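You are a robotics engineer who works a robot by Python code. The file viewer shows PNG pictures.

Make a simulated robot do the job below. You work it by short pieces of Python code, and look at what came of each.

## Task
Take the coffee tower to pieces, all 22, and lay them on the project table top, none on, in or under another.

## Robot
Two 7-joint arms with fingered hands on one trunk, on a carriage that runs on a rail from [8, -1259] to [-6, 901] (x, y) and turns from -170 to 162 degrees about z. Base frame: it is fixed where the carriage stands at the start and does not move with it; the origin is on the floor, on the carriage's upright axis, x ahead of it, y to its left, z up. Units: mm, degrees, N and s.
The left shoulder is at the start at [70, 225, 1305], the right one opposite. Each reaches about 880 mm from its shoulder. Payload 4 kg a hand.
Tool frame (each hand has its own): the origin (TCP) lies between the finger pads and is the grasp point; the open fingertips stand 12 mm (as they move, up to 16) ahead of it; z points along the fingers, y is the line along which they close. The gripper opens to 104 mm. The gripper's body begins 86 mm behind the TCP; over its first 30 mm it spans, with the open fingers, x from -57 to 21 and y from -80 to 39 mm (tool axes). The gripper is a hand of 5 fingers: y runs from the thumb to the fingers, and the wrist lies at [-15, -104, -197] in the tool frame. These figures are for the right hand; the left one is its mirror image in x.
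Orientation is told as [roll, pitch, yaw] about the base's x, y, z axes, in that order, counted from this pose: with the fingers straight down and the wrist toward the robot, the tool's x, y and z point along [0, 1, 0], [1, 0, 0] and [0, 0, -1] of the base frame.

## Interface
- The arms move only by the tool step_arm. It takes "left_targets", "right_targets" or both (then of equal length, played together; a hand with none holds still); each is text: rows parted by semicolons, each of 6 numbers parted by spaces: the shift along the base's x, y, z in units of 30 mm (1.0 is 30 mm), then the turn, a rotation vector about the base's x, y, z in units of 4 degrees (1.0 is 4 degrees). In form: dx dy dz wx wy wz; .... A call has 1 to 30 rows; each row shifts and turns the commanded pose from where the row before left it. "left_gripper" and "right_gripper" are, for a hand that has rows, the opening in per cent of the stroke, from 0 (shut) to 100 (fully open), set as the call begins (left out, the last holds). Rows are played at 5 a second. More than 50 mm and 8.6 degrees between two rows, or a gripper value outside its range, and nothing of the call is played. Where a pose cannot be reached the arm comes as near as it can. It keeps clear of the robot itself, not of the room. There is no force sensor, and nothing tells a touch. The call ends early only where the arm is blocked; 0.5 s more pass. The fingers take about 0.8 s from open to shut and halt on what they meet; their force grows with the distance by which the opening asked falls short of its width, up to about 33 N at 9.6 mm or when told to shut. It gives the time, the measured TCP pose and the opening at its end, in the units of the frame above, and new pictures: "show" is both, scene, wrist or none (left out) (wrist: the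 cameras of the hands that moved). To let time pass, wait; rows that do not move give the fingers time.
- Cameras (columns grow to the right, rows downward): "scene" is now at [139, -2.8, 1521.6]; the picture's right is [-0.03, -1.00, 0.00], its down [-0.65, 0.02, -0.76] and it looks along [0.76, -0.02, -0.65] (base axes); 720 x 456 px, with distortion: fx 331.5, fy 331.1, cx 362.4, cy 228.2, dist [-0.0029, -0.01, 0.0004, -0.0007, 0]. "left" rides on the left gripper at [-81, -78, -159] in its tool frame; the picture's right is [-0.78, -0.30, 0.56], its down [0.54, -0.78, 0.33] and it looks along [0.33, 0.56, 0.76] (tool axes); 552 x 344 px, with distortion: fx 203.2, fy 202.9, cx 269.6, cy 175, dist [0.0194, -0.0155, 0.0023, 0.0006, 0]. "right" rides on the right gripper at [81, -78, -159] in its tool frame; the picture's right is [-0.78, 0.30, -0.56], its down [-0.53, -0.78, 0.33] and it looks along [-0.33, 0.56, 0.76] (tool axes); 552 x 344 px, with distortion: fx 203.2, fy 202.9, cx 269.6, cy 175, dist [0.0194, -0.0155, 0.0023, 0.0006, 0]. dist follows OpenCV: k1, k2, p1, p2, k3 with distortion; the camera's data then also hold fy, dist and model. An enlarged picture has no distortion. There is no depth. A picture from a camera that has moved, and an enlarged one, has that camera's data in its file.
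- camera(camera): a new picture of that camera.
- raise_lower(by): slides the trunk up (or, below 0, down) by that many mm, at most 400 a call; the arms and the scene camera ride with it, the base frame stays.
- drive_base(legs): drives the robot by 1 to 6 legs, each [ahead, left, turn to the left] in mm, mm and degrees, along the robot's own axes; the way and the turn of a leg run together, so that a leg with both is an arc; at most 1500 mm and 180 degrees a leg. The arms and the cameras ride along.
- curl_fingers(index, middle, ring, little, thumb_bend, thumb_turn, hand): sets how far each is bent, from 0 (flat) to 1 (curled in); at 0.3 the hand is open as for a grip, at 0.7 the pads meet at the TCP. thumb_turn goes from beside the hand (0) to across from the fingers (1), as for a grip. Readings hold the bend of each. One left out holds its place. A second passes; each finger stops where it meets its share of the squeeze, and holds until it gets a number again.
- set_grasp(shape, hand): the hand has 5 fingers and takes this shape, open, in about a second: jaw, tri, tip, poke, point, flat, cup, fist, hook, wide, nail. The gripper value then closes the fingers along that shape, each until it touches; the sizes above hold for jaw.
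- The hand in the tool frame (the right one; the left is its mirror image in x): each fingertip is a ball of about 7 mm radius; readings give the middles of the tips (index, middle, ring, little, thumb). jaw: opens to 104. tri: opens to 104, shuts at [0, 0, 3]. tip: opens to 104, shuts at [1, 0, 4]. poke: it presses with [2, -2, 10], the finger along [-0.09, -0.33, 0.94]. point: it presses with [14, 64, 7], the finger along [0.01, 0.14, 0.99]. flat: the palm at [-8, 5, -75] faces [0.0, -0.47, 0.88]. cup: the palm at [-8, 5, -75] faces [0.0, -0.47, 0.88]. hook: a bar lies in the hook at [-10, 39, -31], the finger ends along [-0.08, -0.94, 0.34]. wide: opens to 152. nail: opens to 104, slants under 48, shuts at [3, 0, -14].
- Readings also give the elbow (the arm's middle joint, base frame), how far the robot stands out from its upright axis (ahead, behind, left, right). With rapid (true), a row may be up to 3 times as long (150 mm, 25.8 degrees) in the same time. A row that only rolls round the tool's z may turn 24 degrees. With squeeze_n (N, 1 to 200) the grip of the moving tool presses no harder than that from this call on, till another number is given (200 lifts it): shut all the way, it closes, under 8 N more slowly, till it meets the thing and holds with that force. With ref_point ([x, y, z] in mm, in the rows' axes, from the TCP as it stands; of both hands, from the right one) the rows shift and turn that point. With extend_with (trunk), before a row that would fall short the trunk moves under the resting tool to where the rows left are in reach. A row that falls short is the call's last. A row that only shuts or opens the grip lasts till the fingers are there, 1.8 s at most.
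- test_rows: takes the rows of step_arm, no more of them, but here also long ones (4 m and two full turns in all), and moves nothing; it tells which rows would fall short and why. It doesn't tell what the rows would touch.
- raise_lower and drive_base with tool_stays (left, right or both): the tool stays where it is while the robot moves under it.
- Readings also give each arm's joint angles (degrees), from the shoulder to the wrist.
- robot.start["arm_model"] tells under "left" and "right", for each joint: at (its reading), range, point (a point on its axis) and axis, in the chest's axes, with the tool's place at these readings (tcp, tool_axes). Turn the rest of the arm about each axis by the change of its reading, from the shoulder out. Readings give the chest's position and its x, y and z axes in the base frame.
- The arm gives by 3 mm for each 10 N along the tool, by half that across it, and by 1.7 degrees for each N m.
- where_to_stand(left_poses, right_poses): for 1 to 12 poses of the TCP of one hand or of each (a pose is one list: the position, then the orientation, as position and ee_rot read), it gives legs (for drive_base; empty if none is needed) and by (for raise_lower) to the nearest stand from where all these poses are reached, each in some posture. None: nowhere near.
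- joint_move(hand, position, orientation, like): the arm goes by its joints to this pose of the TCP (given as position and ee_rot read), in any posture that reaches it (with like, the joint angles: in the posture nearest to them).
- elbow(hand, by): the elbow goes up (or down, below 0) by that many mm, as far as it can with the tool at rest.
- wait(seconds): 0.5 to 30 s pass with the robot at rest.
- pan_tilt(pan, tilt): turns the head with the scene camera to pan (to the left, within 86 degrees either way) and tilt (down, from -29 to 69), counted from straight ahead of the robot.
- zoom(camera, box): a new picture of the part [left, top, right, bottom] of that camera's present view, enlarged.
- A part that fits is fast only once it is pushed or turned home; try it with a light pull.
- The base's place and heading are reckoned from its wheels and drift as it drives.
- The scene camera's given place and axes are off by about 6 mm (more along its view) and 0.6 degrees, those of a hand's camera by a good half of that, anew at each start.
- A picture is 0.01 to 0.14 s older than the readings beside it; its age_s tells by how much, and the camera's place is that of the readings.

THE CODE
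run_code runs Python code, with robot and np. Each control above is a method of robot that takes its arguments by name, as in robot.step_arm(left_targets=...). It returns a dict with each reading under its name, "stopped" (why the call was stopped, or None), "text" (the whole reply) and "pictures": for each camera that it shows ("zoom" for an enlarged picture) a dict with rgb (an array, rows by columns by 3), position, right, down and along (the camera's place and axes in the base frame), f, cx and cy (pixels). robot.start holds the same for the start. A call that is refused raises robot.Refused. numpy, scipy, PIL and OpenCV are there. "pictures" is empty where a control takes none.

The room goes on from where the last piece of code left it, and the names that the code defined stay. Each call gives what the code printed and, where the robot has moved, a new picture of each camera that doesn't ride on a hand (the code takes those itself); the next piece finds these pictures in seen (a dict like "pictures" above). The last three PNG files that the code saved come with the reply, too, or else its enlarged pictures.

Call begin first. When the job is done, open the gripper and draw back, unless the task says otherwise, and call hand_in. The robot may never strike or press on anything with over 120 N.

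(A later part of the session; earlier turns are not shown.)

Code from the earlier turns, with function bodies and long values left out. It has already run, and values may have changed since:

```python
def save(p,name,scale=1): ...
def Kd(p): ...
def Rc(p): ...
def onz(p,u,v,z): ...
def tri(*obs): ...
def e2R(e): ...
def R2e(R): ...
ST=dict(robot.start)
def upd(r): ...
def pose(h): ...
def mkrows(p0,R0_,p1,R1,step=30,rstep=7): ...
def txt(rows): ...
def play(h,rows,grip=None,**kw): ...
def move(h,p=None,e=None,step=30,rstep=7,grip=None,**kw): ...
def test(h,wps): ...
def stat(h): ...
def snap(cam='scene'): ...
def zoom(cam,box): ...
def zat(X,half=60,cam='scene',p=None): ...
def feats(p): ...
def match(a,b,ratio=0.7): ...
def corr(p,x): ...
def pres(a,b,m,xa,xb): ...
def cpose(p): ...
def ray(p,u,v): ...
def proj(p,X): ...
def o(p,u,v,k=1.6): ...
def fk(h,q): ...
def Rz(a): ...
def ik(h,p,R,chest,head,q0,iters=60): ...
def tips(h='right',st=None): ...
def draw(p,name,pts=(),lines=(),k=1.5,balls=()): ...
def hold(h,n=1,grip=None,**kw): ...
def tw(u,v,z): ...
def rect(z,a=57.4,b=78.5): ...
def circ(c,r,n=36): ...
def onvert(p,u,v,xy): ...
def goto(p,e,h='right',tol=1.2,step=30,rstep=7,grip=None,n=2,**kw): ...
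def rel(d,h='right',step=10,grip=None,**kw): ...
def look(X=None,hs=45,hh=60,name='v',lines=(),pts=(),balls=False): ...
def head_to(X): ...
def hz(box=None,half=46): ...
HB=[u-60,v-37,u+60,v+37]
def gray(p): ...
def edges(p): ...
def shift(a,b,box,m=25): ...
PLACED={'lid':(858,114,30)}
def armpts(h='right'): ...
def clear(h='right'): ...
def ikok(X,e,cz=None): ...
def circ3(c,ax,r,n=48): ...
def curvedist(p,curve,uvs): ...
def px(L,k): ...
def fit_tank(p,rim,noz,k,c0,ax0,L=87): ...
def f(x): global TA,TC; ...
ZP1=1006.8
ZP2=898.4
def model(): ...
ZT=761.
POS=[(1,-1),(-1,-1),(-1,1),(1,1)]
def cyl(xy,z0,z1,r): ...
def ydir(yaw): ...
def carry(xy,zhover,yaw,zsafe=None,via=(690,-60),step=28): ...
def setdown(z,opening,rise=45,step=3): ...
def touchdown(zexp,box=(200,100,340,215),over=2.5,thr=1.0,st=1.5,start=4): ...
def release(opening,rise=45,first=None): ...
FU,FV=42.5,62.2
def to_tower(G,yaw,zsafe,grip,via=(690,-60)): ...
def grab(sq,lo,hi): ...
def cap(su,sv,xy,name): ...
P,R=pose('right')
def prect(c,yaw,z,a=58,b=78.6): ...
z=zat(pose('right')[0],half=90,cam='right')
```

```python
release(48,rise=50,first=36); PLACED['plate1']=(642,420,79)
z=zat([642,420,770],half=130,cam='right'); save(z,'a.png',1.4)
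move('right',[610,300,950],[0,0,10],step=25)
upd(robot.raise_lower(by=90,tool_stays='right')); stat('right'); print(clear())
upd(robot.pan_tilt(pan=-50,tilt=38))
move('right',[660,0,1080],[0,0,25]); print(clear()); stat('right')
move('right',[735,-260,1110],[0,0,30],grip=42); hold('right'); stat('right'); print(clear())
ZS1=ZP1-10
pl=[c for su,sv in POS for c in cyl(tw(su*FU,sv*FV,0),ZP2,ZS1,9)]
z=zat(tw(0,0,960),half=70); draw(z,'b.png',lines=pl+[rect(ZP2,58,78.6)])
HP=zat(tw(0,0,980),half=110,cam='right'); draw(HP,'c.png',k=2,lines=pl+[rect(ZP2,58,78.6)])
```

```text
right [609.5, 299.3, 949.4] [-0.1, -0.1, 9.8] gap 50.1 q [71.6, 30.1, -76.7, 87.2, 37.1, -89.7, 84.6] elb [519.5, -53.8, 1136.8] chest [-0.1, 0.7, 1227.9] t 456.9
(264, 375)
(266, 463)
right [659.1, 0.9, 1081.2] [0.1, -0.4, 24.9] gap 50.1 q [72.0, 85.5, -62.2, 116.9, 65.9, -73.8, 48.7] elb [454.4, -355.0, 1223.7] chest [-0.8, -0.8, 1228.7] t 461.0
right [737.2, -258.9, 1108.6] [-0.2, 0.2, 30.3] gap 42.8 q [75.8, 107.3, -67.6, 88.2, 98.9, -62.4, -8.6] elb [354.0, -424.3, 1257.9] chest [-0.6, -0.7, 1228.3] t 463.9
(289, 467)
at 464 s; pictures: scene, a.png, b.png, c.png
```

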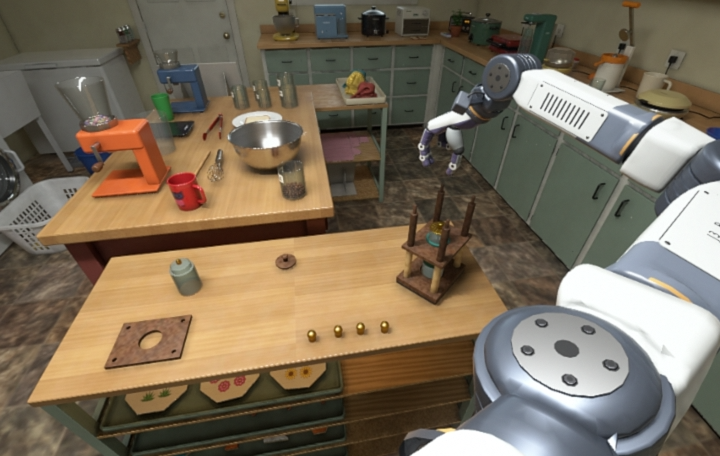

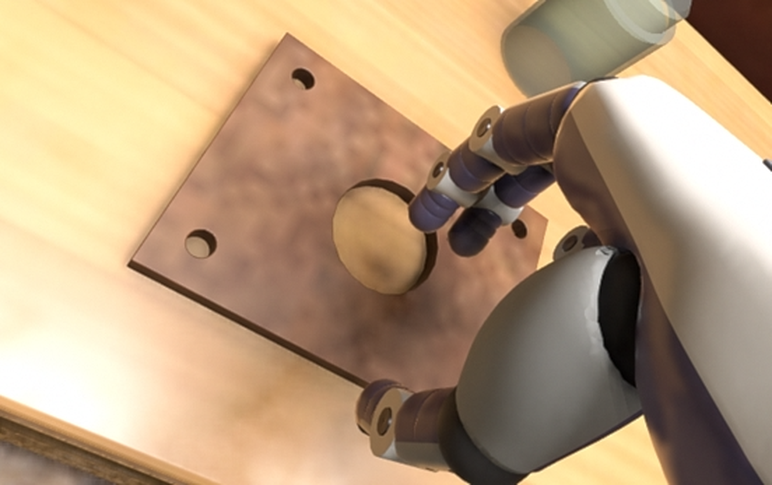

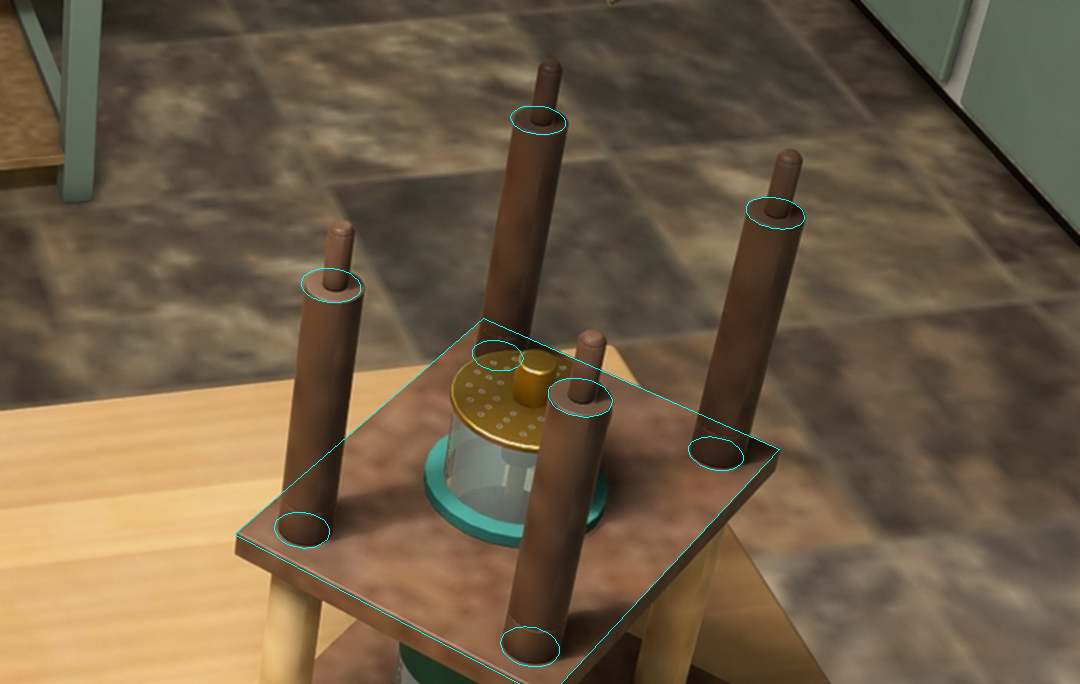

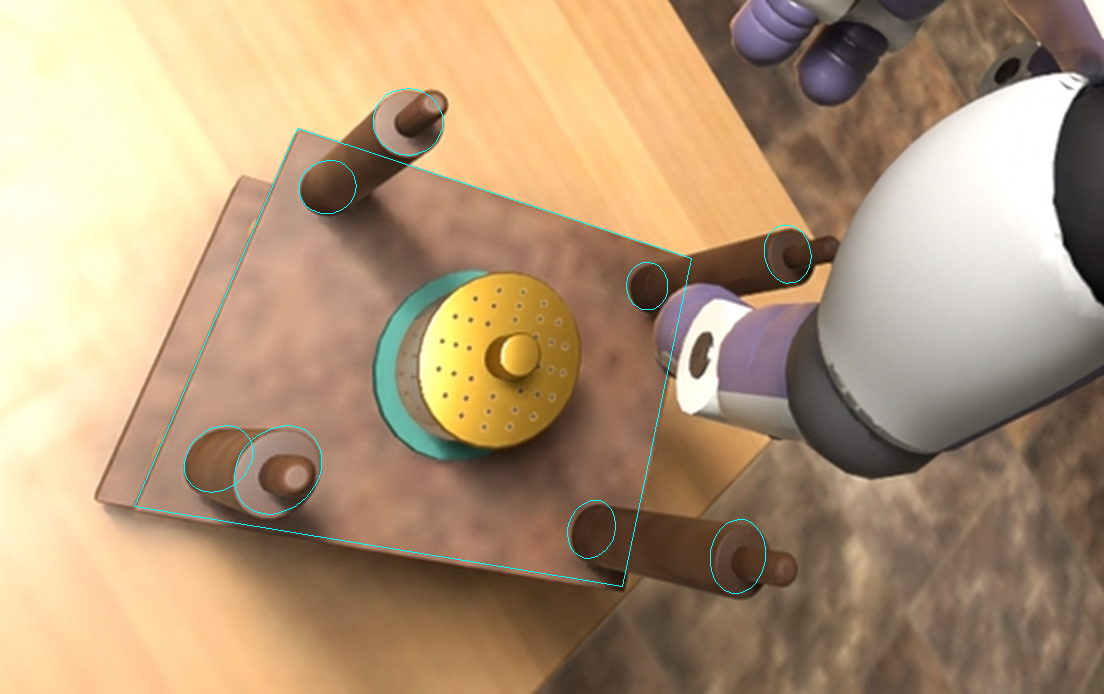

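```python
def pick_post(su,sv,zs,yaw=35,zsafe=1125,off=(0,0),lift=22):
    X=tw(su*FU,sv*FV,zs-10)+[off[0],off[1],0]; G=X-0.5*ydir(yaw)
    to_tower(G,yaw,zsafe,40); goto(G+[0,0,50],[0,0,yaw],step=20); goto(G,[0,0,yaw],step=9,tol=1.0)
    grab(12,5,17); zg=ST['right_position'][2]
    rel([0,0,lift],step=2.5); return zg
zg=pick_post(1,-1,ZS1,zsafe=1100,lift=8); stat('right')
z=zat(tw(FU,-FV,950),half=60); draw(z,'a.png',lines=[rect(ZP2,58,78.6)])
z=zat(pose('right')[0]-[0,0,30],half=70,cam='right'); draw(z,'c.png',k=1.6)
```

```text
grab [725.6, -212.2, 987.5] 10.5 [[9.1, 11.1, 4.3], [-8.9, 9.4, 4.0], [0.2, -13.9, 2.7]]
right [726.7, -211.0, 995.3] [0.0, -0.3, 35.1] gap 10.5 q [69.7, 105.7, -81.0, 94.5, 99.8, -42.2, -8.2] elb [366.6, -420.2, 1251.3] chest [-0.1, -0.2, 1224.1] t 472.7
at 473 s; pictures: scene, a.png, c.png
```

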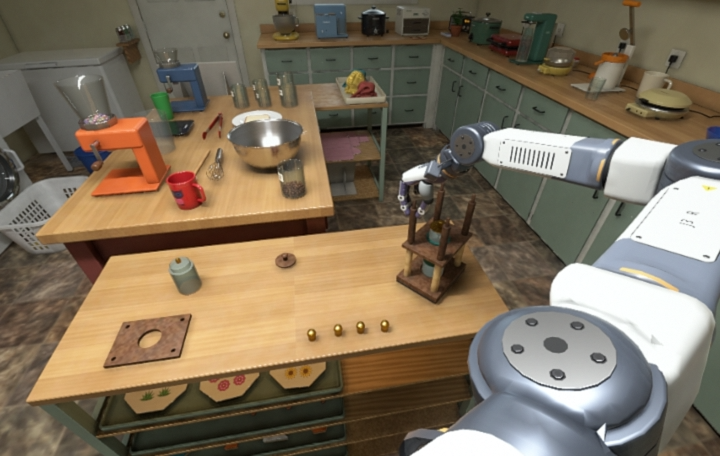

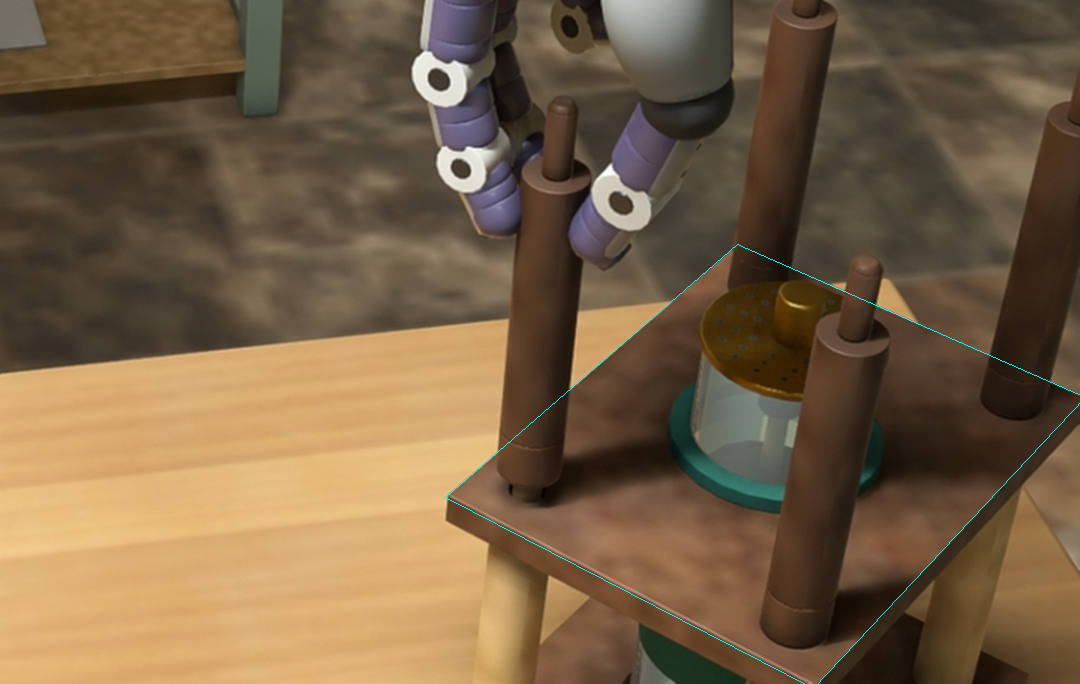

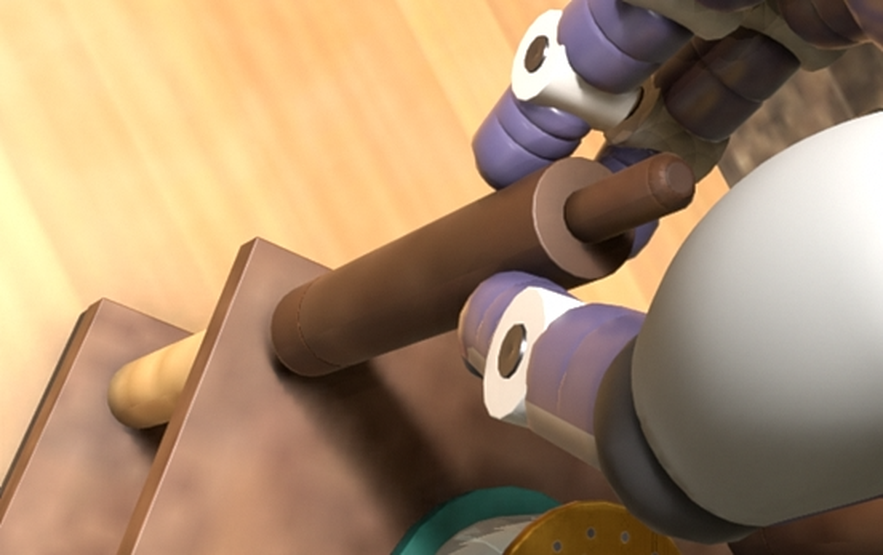

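```python
PB=[255-75,150-10,255+45,150+65]
u,v=proj(snap('right'),pose('right')[0]-[0,0,30])[0]; PB=[u-70,v-44,u+70,v+44]
Pref=zoom('right',PB); save(Pref,'a.png',1.6)
rel([0,0,14],step=2.5); rel([0,0,40],step=15)
zx=ZT+zg-ZP2-1.5; print(zx)
carry((855,35),zx+18,15,zsafe=1060,via=(760,-80),step=22); stat('right')
Pn=zoom('right',PB); save(Pn,'b.png',1.6)
print('bottom',shift(Pref,Pn,(160,165,230,245)),'top',shift(Pref,Pn,(330,85,440,180)))
P=pose('right')[0]
z=zat(P-[0,0,40],half=60); draw(z,'c.png',lines=cyl(P,P[2]+10,P[2]-89,9))
```

```text
848.6
clear (190, 410) (141, 303)
right [853.8, 34.3, 866.2] [0.2, 0.2, 15.0] gap 9.4 q [61.0, 55.3, -69.2, 59.8, 55.4, -47.8, 38.8] elb [515.2, -209.3, 1130.1] chest [-0.1, 0.6, 1224.9] t 482.8
bottom (array([-2.8,  5.1], dtype=float32), 0.6065816879272461) top (array([3.3, 3.2], dtype=float32), 0.5623092651367188)
at 483 s; pictures: scene, a.png, b.png, c.png
```

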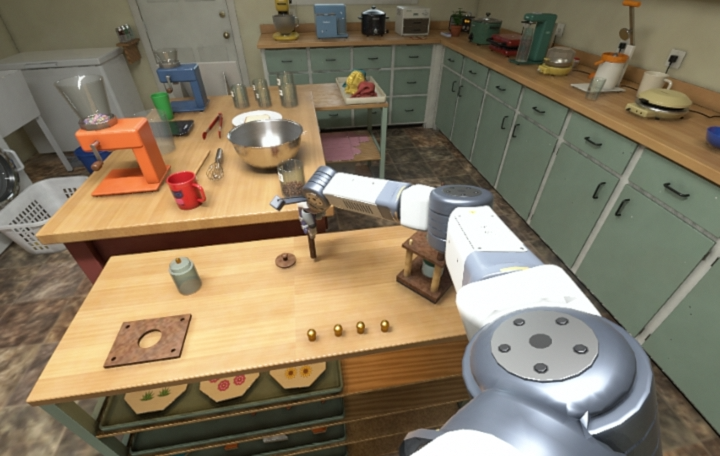

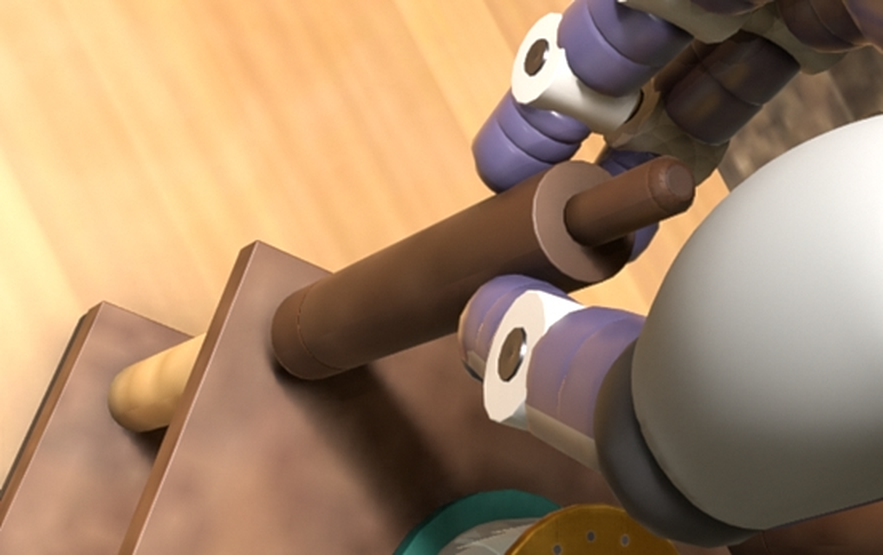

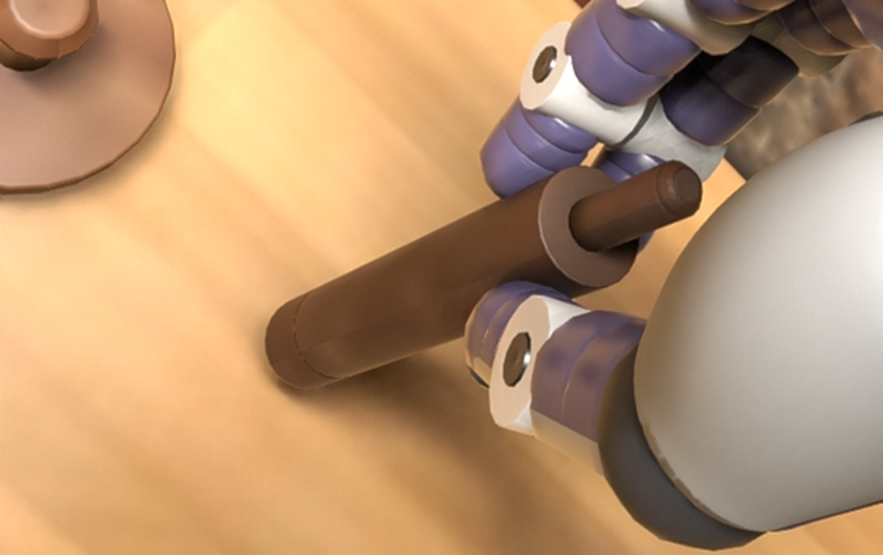

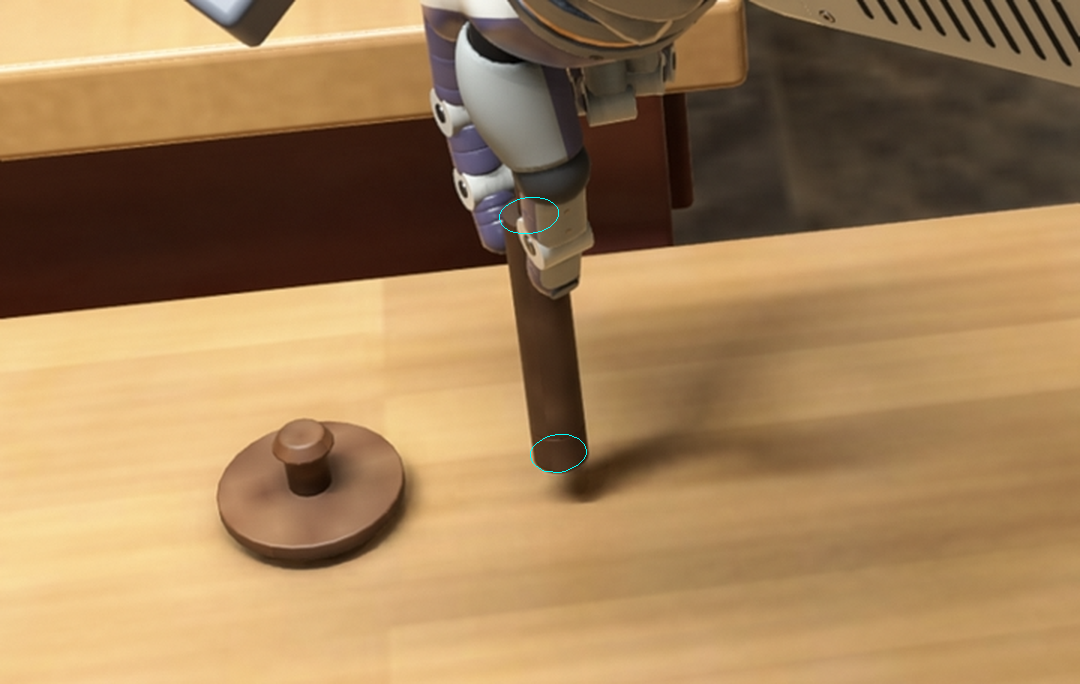

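```python
touchdown(zx,box=(270,70,420,200),over=4,thr=0.8)
hold('right',3,grip=20); hold('right',2,grip=36); hold('right',3)
save(zoom('right',PB),'a.png',1.4)
rel([0,0,50],step=8); stat('right')
z=zat([855,35,820],half=60); draw(z,'c.png',lines=cyl([855,35],ZT,ZT+98,9),k=1.2)
```

```text
touch [(851.1, 850.6, 0.5), (849.6, 850.7, 0.5), (848.1, 849.0, 0.6), (846.6, 847.8, 1.0)]
right [852.6, 33.7, 895.6] [0.0, -0.2, 15.1] gap 36.1 q [63.5, 57.4, -69.7, 63.5, 55.5, -50.8, 39.7] elb [515.8, -217.0, 1144.2] chest [-0.8, -0.2, 1225.4] t 491.0
at 491 s; pictures: scene, a.png, c.png
```

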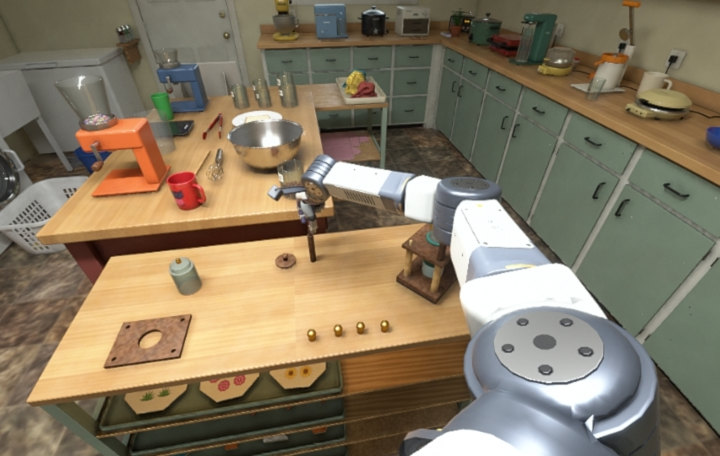

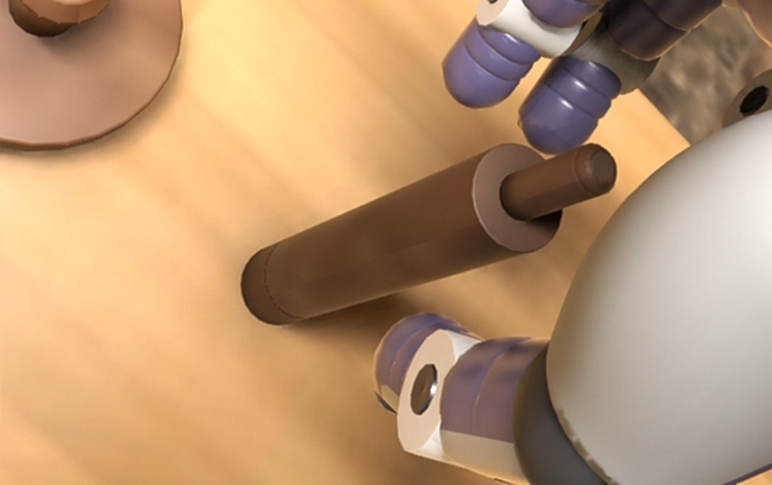

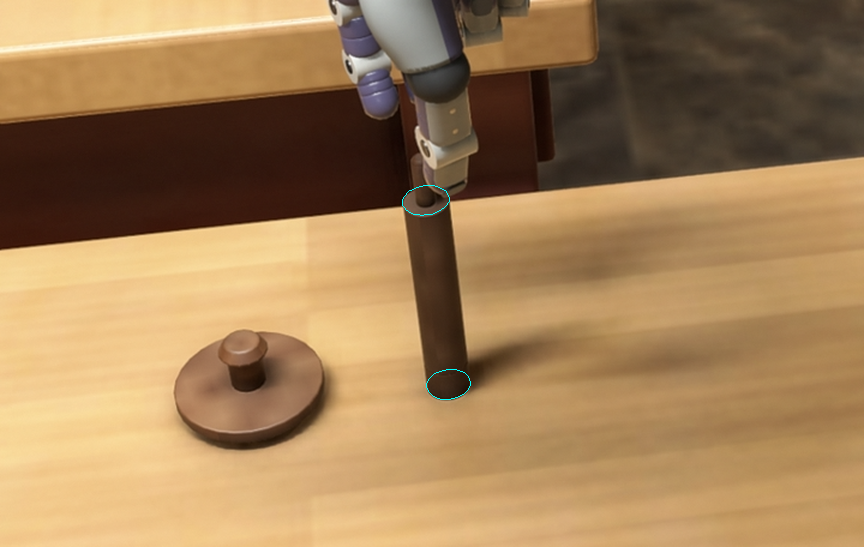

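```python
PLACED['up1']=(855,35,9)
def place_post(xy,zx,name,zsafe,via=(760,-100),yaw=15,H=98):
    carry(xy,zx+18,yaw,zsafe=zsafe,via=via,step=22)
    Pn=zoom('right',PB)
    P=pose('right')[0]; draw(Pn,name+'_h.png',lines=cyl(P,P[2]+10,P[2]-(zx-ZT),9),k=1.3)
def drop_post(xy,zx,name,H=98):
    touchdown(zx,box=(270,70,420,200),over=4,thr=0.9)
    hold('right',3,grip=20); hold('right',2,grip=36); hold('right',3)
    rel([0,0,55],step=8); PLACED[name]=(*xy,9)
    z=zat([*xy,820],half=70,cam='right'); draw(z,name+'_d.png',lines=cyl(xy,ZT,ZT+H,9),k=1.3)
zg=pick_post(-1,-1,ZS1,zsafe=1070); rel([0,0,40],step=15)
z=zat(tw(0,0,960),half=70); draw(z,'a.png',lines=[rect(ZP2,58,78.6)],k=1.2)
zx=ZT+zg-ZP2-2
place_post((855,-20),zx,'up2',1080)
```

```text
grab [661.0, -268.3, 988.6] 7.2 [[10.5, 12.0, 5.2], [-10.0, 9.1, 4.0], [-1.7, -12.5, 2.8]]
clear (179, 414) (108, 305)
at 517 s; pictures: scene, a.png, up2_h.png
```

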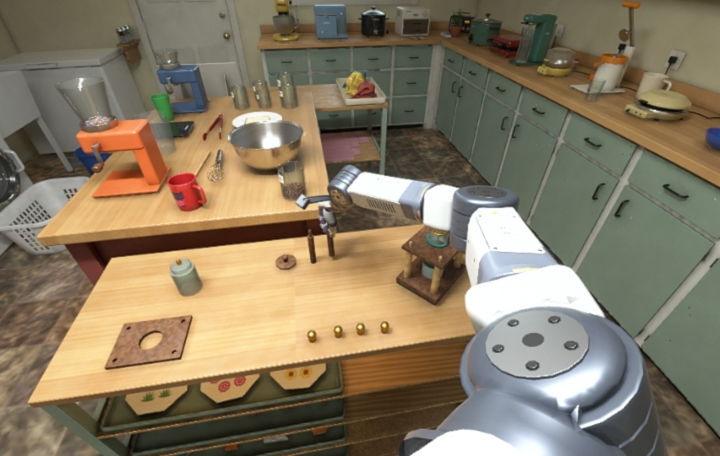

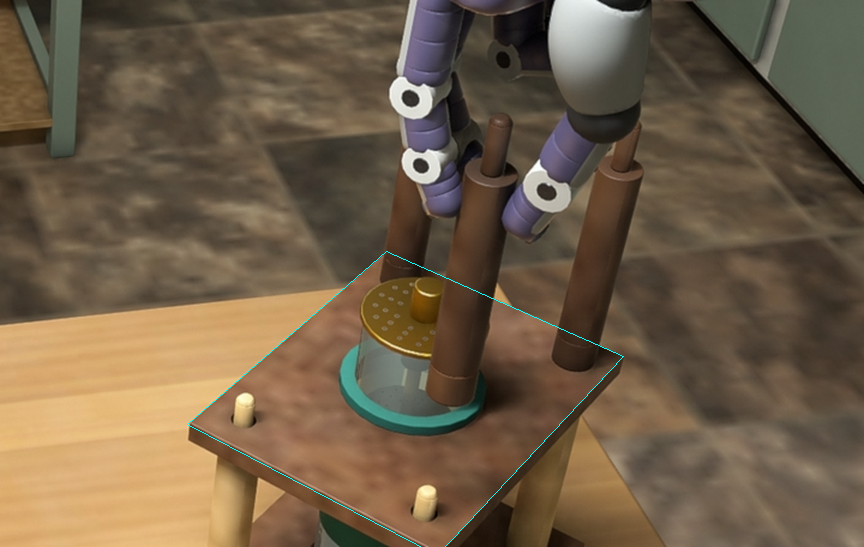

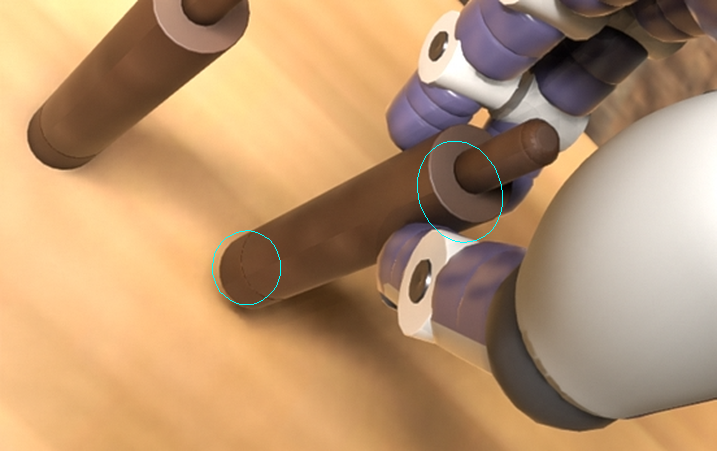

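```python
drop_post((855,-20),zx,'up2')
zg=pick_post(1,1,ZS1,zsafe=1070); rel([0,0,40],step=15)
z=zat(tw(0,0,960),half=70); draw(z,'a.png',lines=[rect(ZP2,58,78.6)],k=1.2)
zx=ZT+zg-ZP2-2
place_post((855,-75),zx,'up3',1080,via=(800,-150))
```

```text
touch [(851.7, 852.0, 1.2)]
grab [806.9, -309.9, 986.3] 6.8 [[9.7, 12.8, 5.1], [-8.7, 3.7, 2.0], [-0.8, -13.5, 3.2]]
clear (169, 413) (73, 301)
at 548 s; pictures: scene, up2_d.png, a.png, up3_h.png
```

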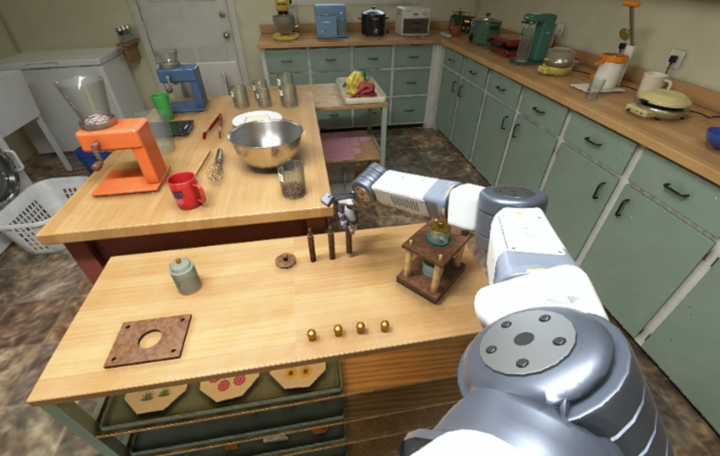

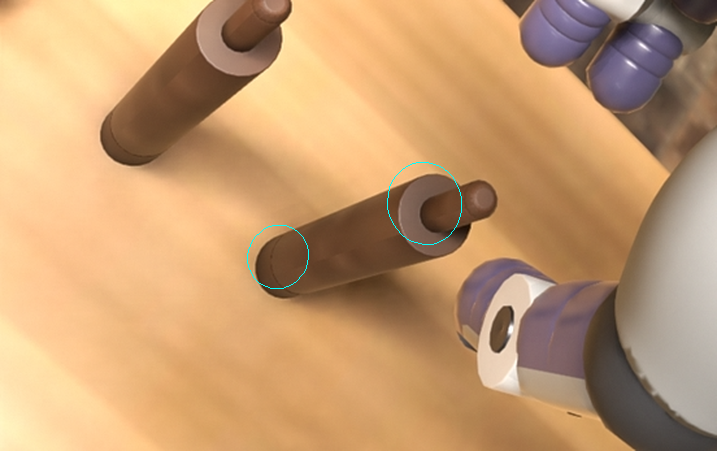

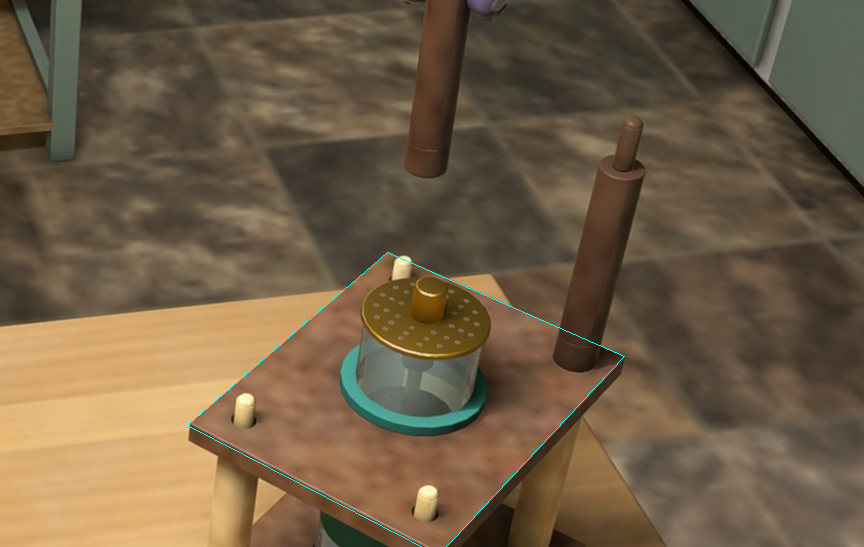

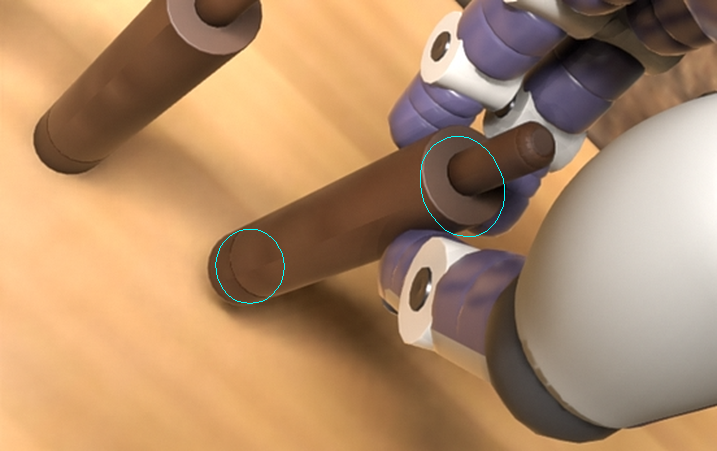

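```python
def touchdown(zexp,box=(200,100,340,215),over=2.5,thr=1.0,st=1.5,start=3.5):
    P,R=pose('right'); rel([0,0,zexp+start-P[2]],step=5); hold('right',2)
    ref=zoom('right',HB); zc=zexp+start; log=[]
    while zc>zexp-over+0.1:
        rel([0,0,-st]); zc-=st; c=zoom('right',HB); sh,q=shift(ref,c,box,m=12); d=float(np.linalg.norm(sh))
        log.append((round(zc,1),ST['right_position'][2],round(d,1)))
        if d>(thr if zc<zexp+0.1 else 2.5): break
    print('touch',log)
drop_post((855,-75),zx,'up3')
zg=pick_post(-1,1,ZS1,zsafe=1070); rel([0,0,40],step=15)
TOWER_TOP=952
z=zat(tw(0,0,930),half=60); draw(z,'a.png',lines=[rect(ZP2,58,78.6)],k=1.2)
zx=ZT+zg-ZP2-2
place_post((857,-130),zx,'up4',1085,via=(820,-200))
```

```text
touch [(848.9, 849.9, 0.4), (847.4, 846.6, 0.4), (845.9, 846.2, 0.3), (844.4, 846.1, 4.3)]
grab [740.1, -362.2, 987.3] 9.2 [[8.2, 13.3, 3.8], [-9.1, 8.3, 4.3], [1.0, -12.5, 3.3]]
clear (231, 421) (116, 302)
at 581 s; pictures: scene, up3_d.png, a.png, up4_h.png
```

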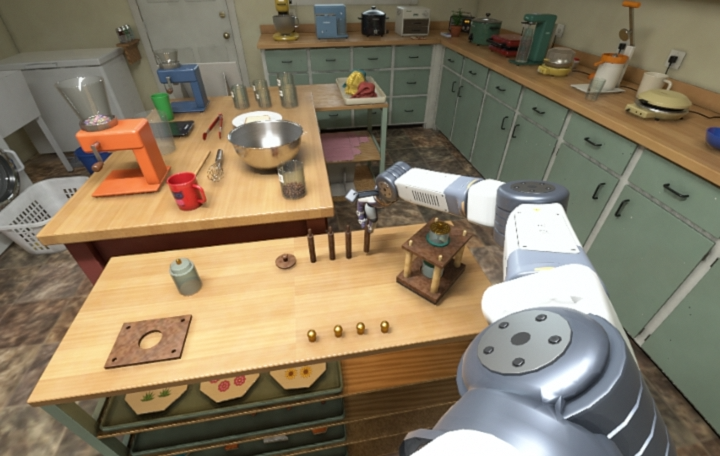

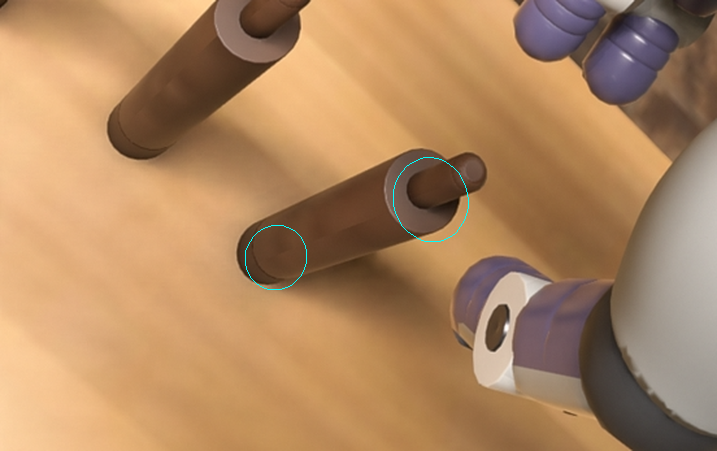

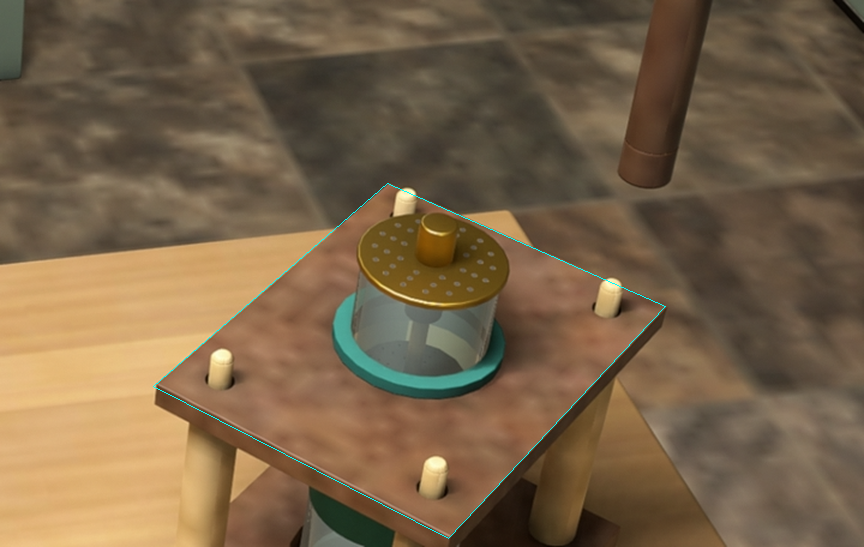

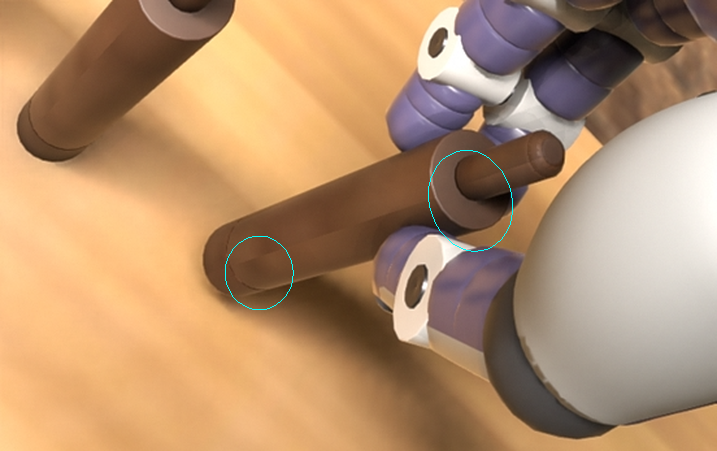

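```python
goto([857,-130,zx+18],[-3,0,15]); 
drop_post((857,-130),zx,'up4')
move('right',[840,-150,1020],[0,0,25],step=20)
upd(robot.set_grasp(shape='tip',hand='right'))
move('right',[735,-275,1010],[0,0,35],grip=34); hold('right',2); stat('right')
ZL=ZP2+38
a,b=look(X=tw(0,0,ZP2+30),hh=60,lines=[circ(tw(0,0,ZP2+6),30.4),circ(tw(0,0,ZL),25.8),circ(tw(0,0,ZL+15),6.2)])
```

```text
touch [(849.9, 849.9, 0.7), (848.4, 849.1, 0.8), (846.9, 848.8, 0.4), (845.4, 848.8, 4.4)]
right [735.1, -277.0, 1008.2] [-0.3, -0.1, 35.0] gap 35.5 q [54.1, 109.9, -71.6, 86.3, 119.0, -40.6, -26.7] elb [357.6, -421.5, 1283.0] chest [0.8, 0.3, 1220.1] t 596.1
at 596 s; pictures: scene, up4_d.png, v_s.png, v_h.png
```

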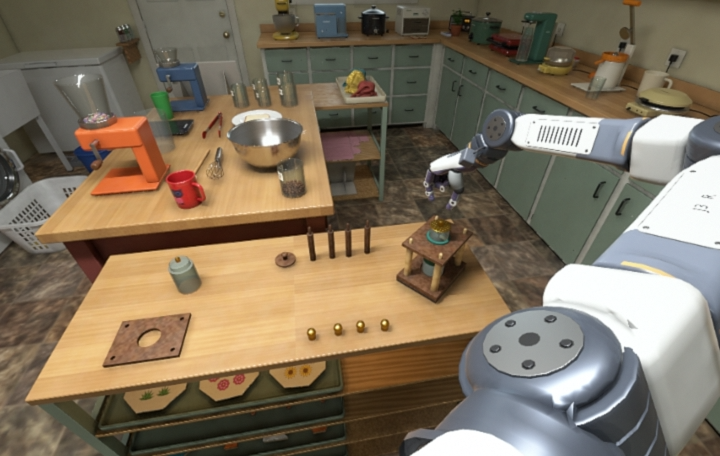

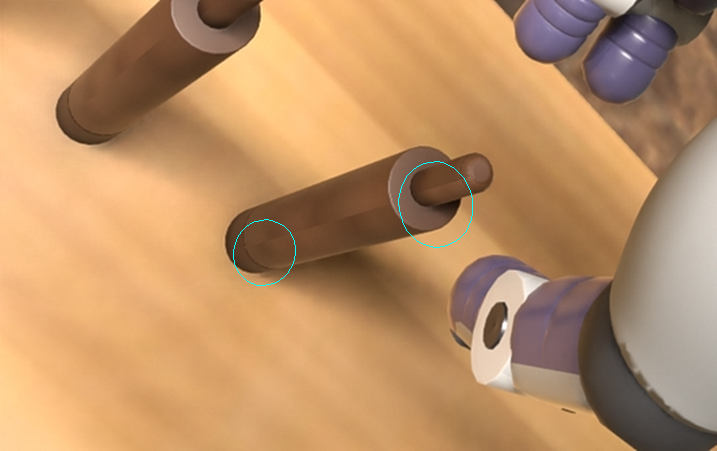

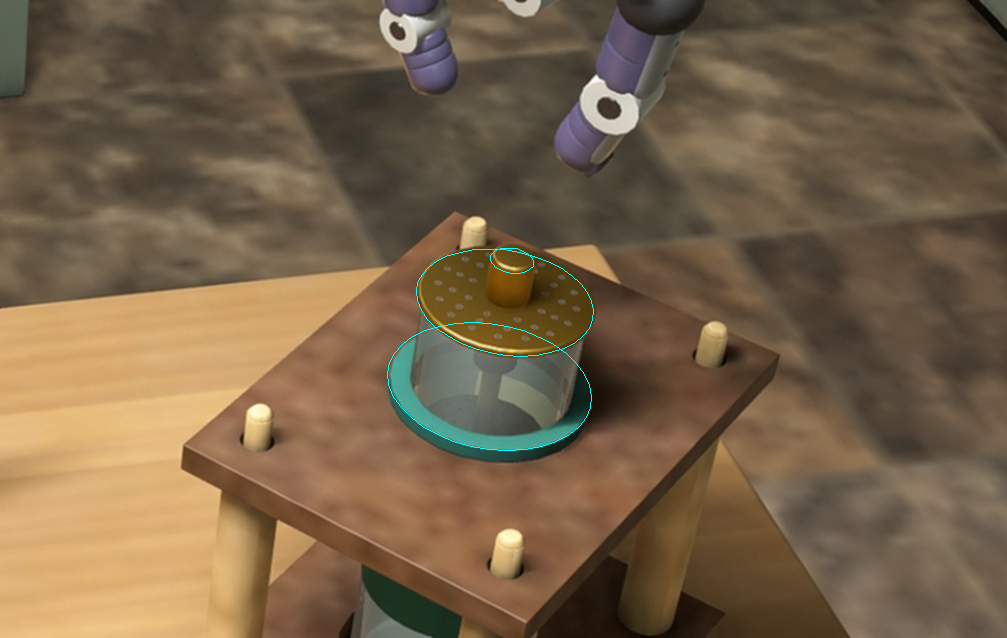

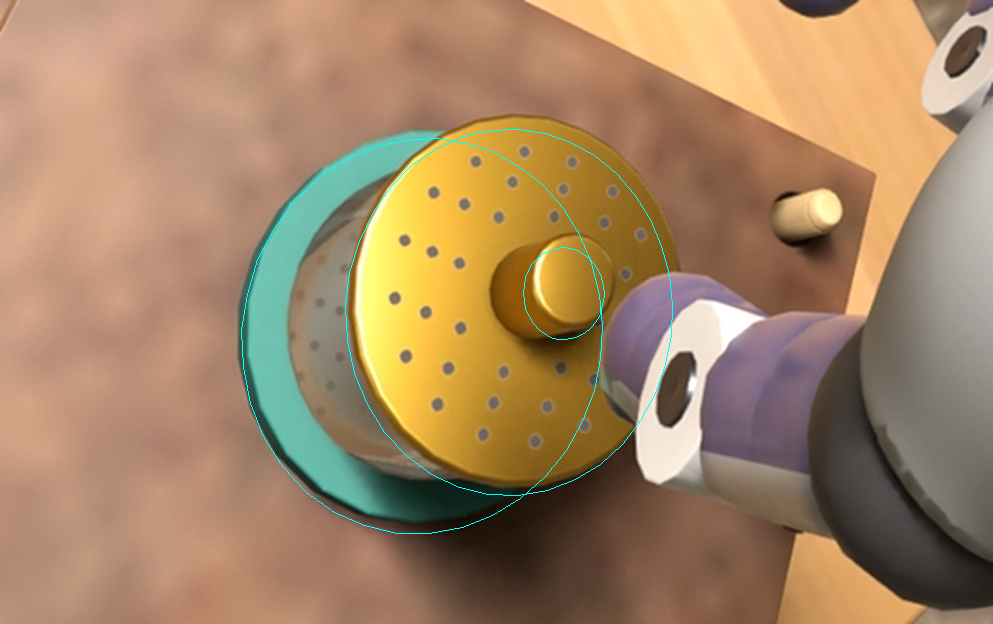

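```python
G=tw(0.5,0,ZL+14.7)
hold('right',1,grip=27); goto(G+[0,0,20],[0,0,35],step=12); goto(G,[0,0,35],step=6,tol=0.9); stat('right')
z=zat(tw(0,0,ZL),half=60); draw(z,'a.png',k=1.4)
grab(8,4,14)
rel([0,0,12],step=3); stat('right')
a,b=look(X=tw(0,0,ZL),hh=60)
```

```text
right [734.4, -286.9, 951.3] [-0.1, 0.0, 35.5] gap 26.4 q [56.1, 106.6, -82.5, 83.3, 125.3, -33.1, -35.3] elb [366.7, -418.5, 1275.7] chest [-0.1, -1.0, 1227.8] t 600.5
grab [734.3, -287.0, 951.0] 9.6 [[1.6, 11.9, 3.7], [-8.6, -3.0, -56.4], [-0.3, -10.7, 2.5]]
right [734.1, -286.0, 963.5] [-0.1, 0.2, 35.4] gap 9.6 q [55.8, 107.3, -80.7, 83.7, 124.3, -34.6, -34.1] elb [364.5, -419.6, 1274.9] chest [-0.1, -1.0, 1227.8] t 603.9
at 604 s; pictures: scene, a.png, v_s.png, v_h.png
```

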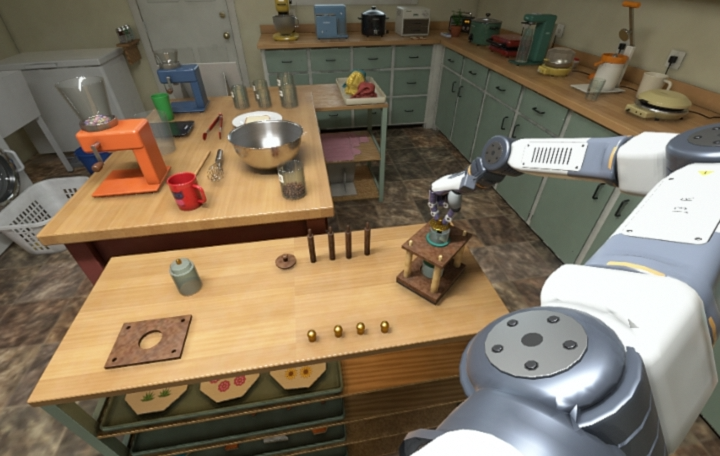

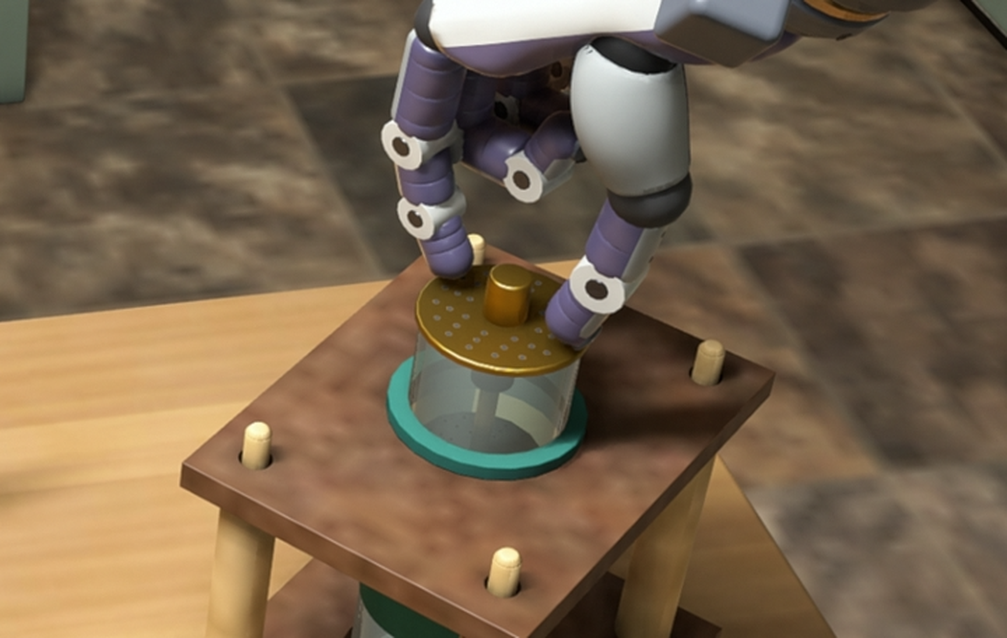

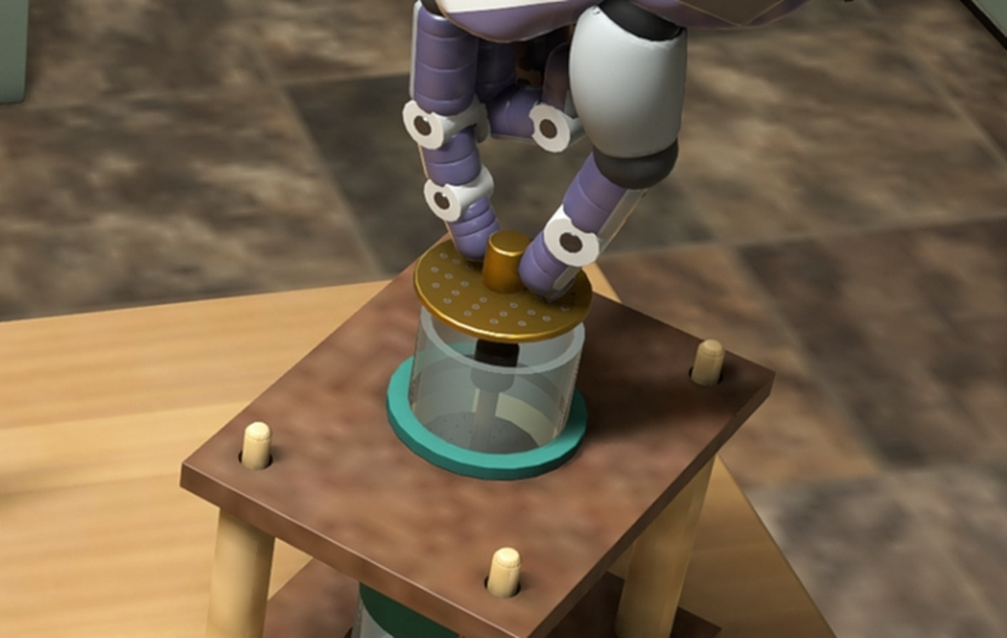

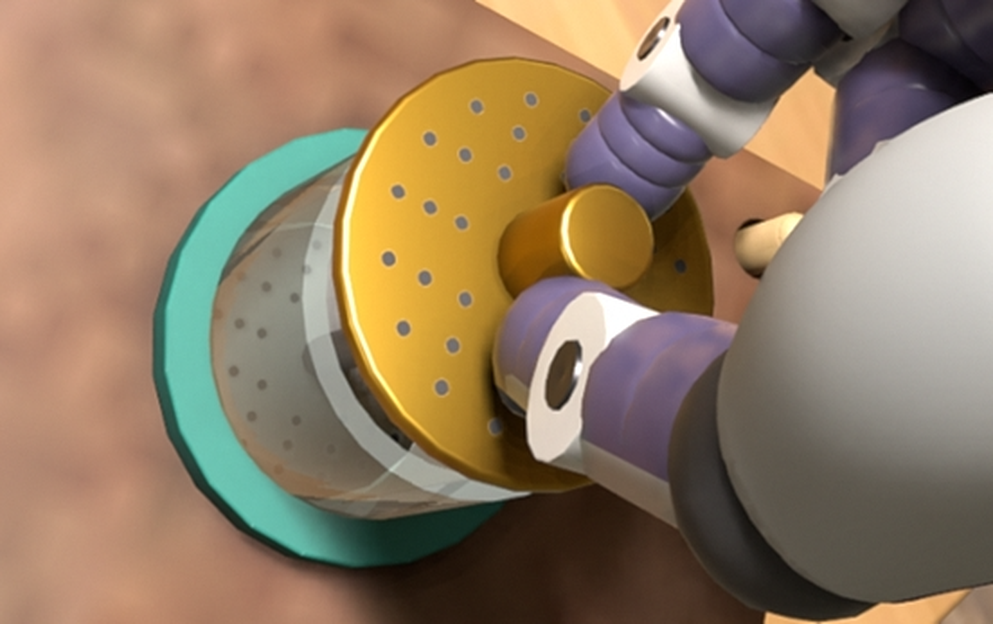

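```python
rel([0,0,30],step=10)
carry((680,60),800,30,zsafe=1010,via=(690,-60),step=22)
touchdown(782,box=(180,30,330,260),over=5,thr=1.0); release(28,rise=50,first=20); PLACED['sieve']=(680,60,26)
z=zat([680,60,770],half=60,cam='right'); save(z,'a.png',1.3)
to_tower([738,-310,0],35,1000,None); hold('right',2); stat('right')
a,b=look(X=tw(0,0,ZP2+20),hh=55); C1s,C1h=a,b
```

```text
clear (224, 358) (179, 236)
touch [(784.0, 782.7, 0.0), (782.5, 780.3, 0.0), (781.0, 781.4, 0.0), (779.5, 781.0, 0.9), (778.0, 779.6, 0.6), (776.5, 779.2, 2.8)]
right [736.8, -309.2, 998.0] [0.1, 0.3, 35.4] gap 27.1 q [54.2, 109.6, -75.5, 80.8, 127.0, -40.7, -37.0] elb [357.5, -421.6, 1286.6] chest [1.1, -0.4, 1225.4] t 629.7
at 630 s; pictures: scene, a.png, v_s.png, v_h.png
```

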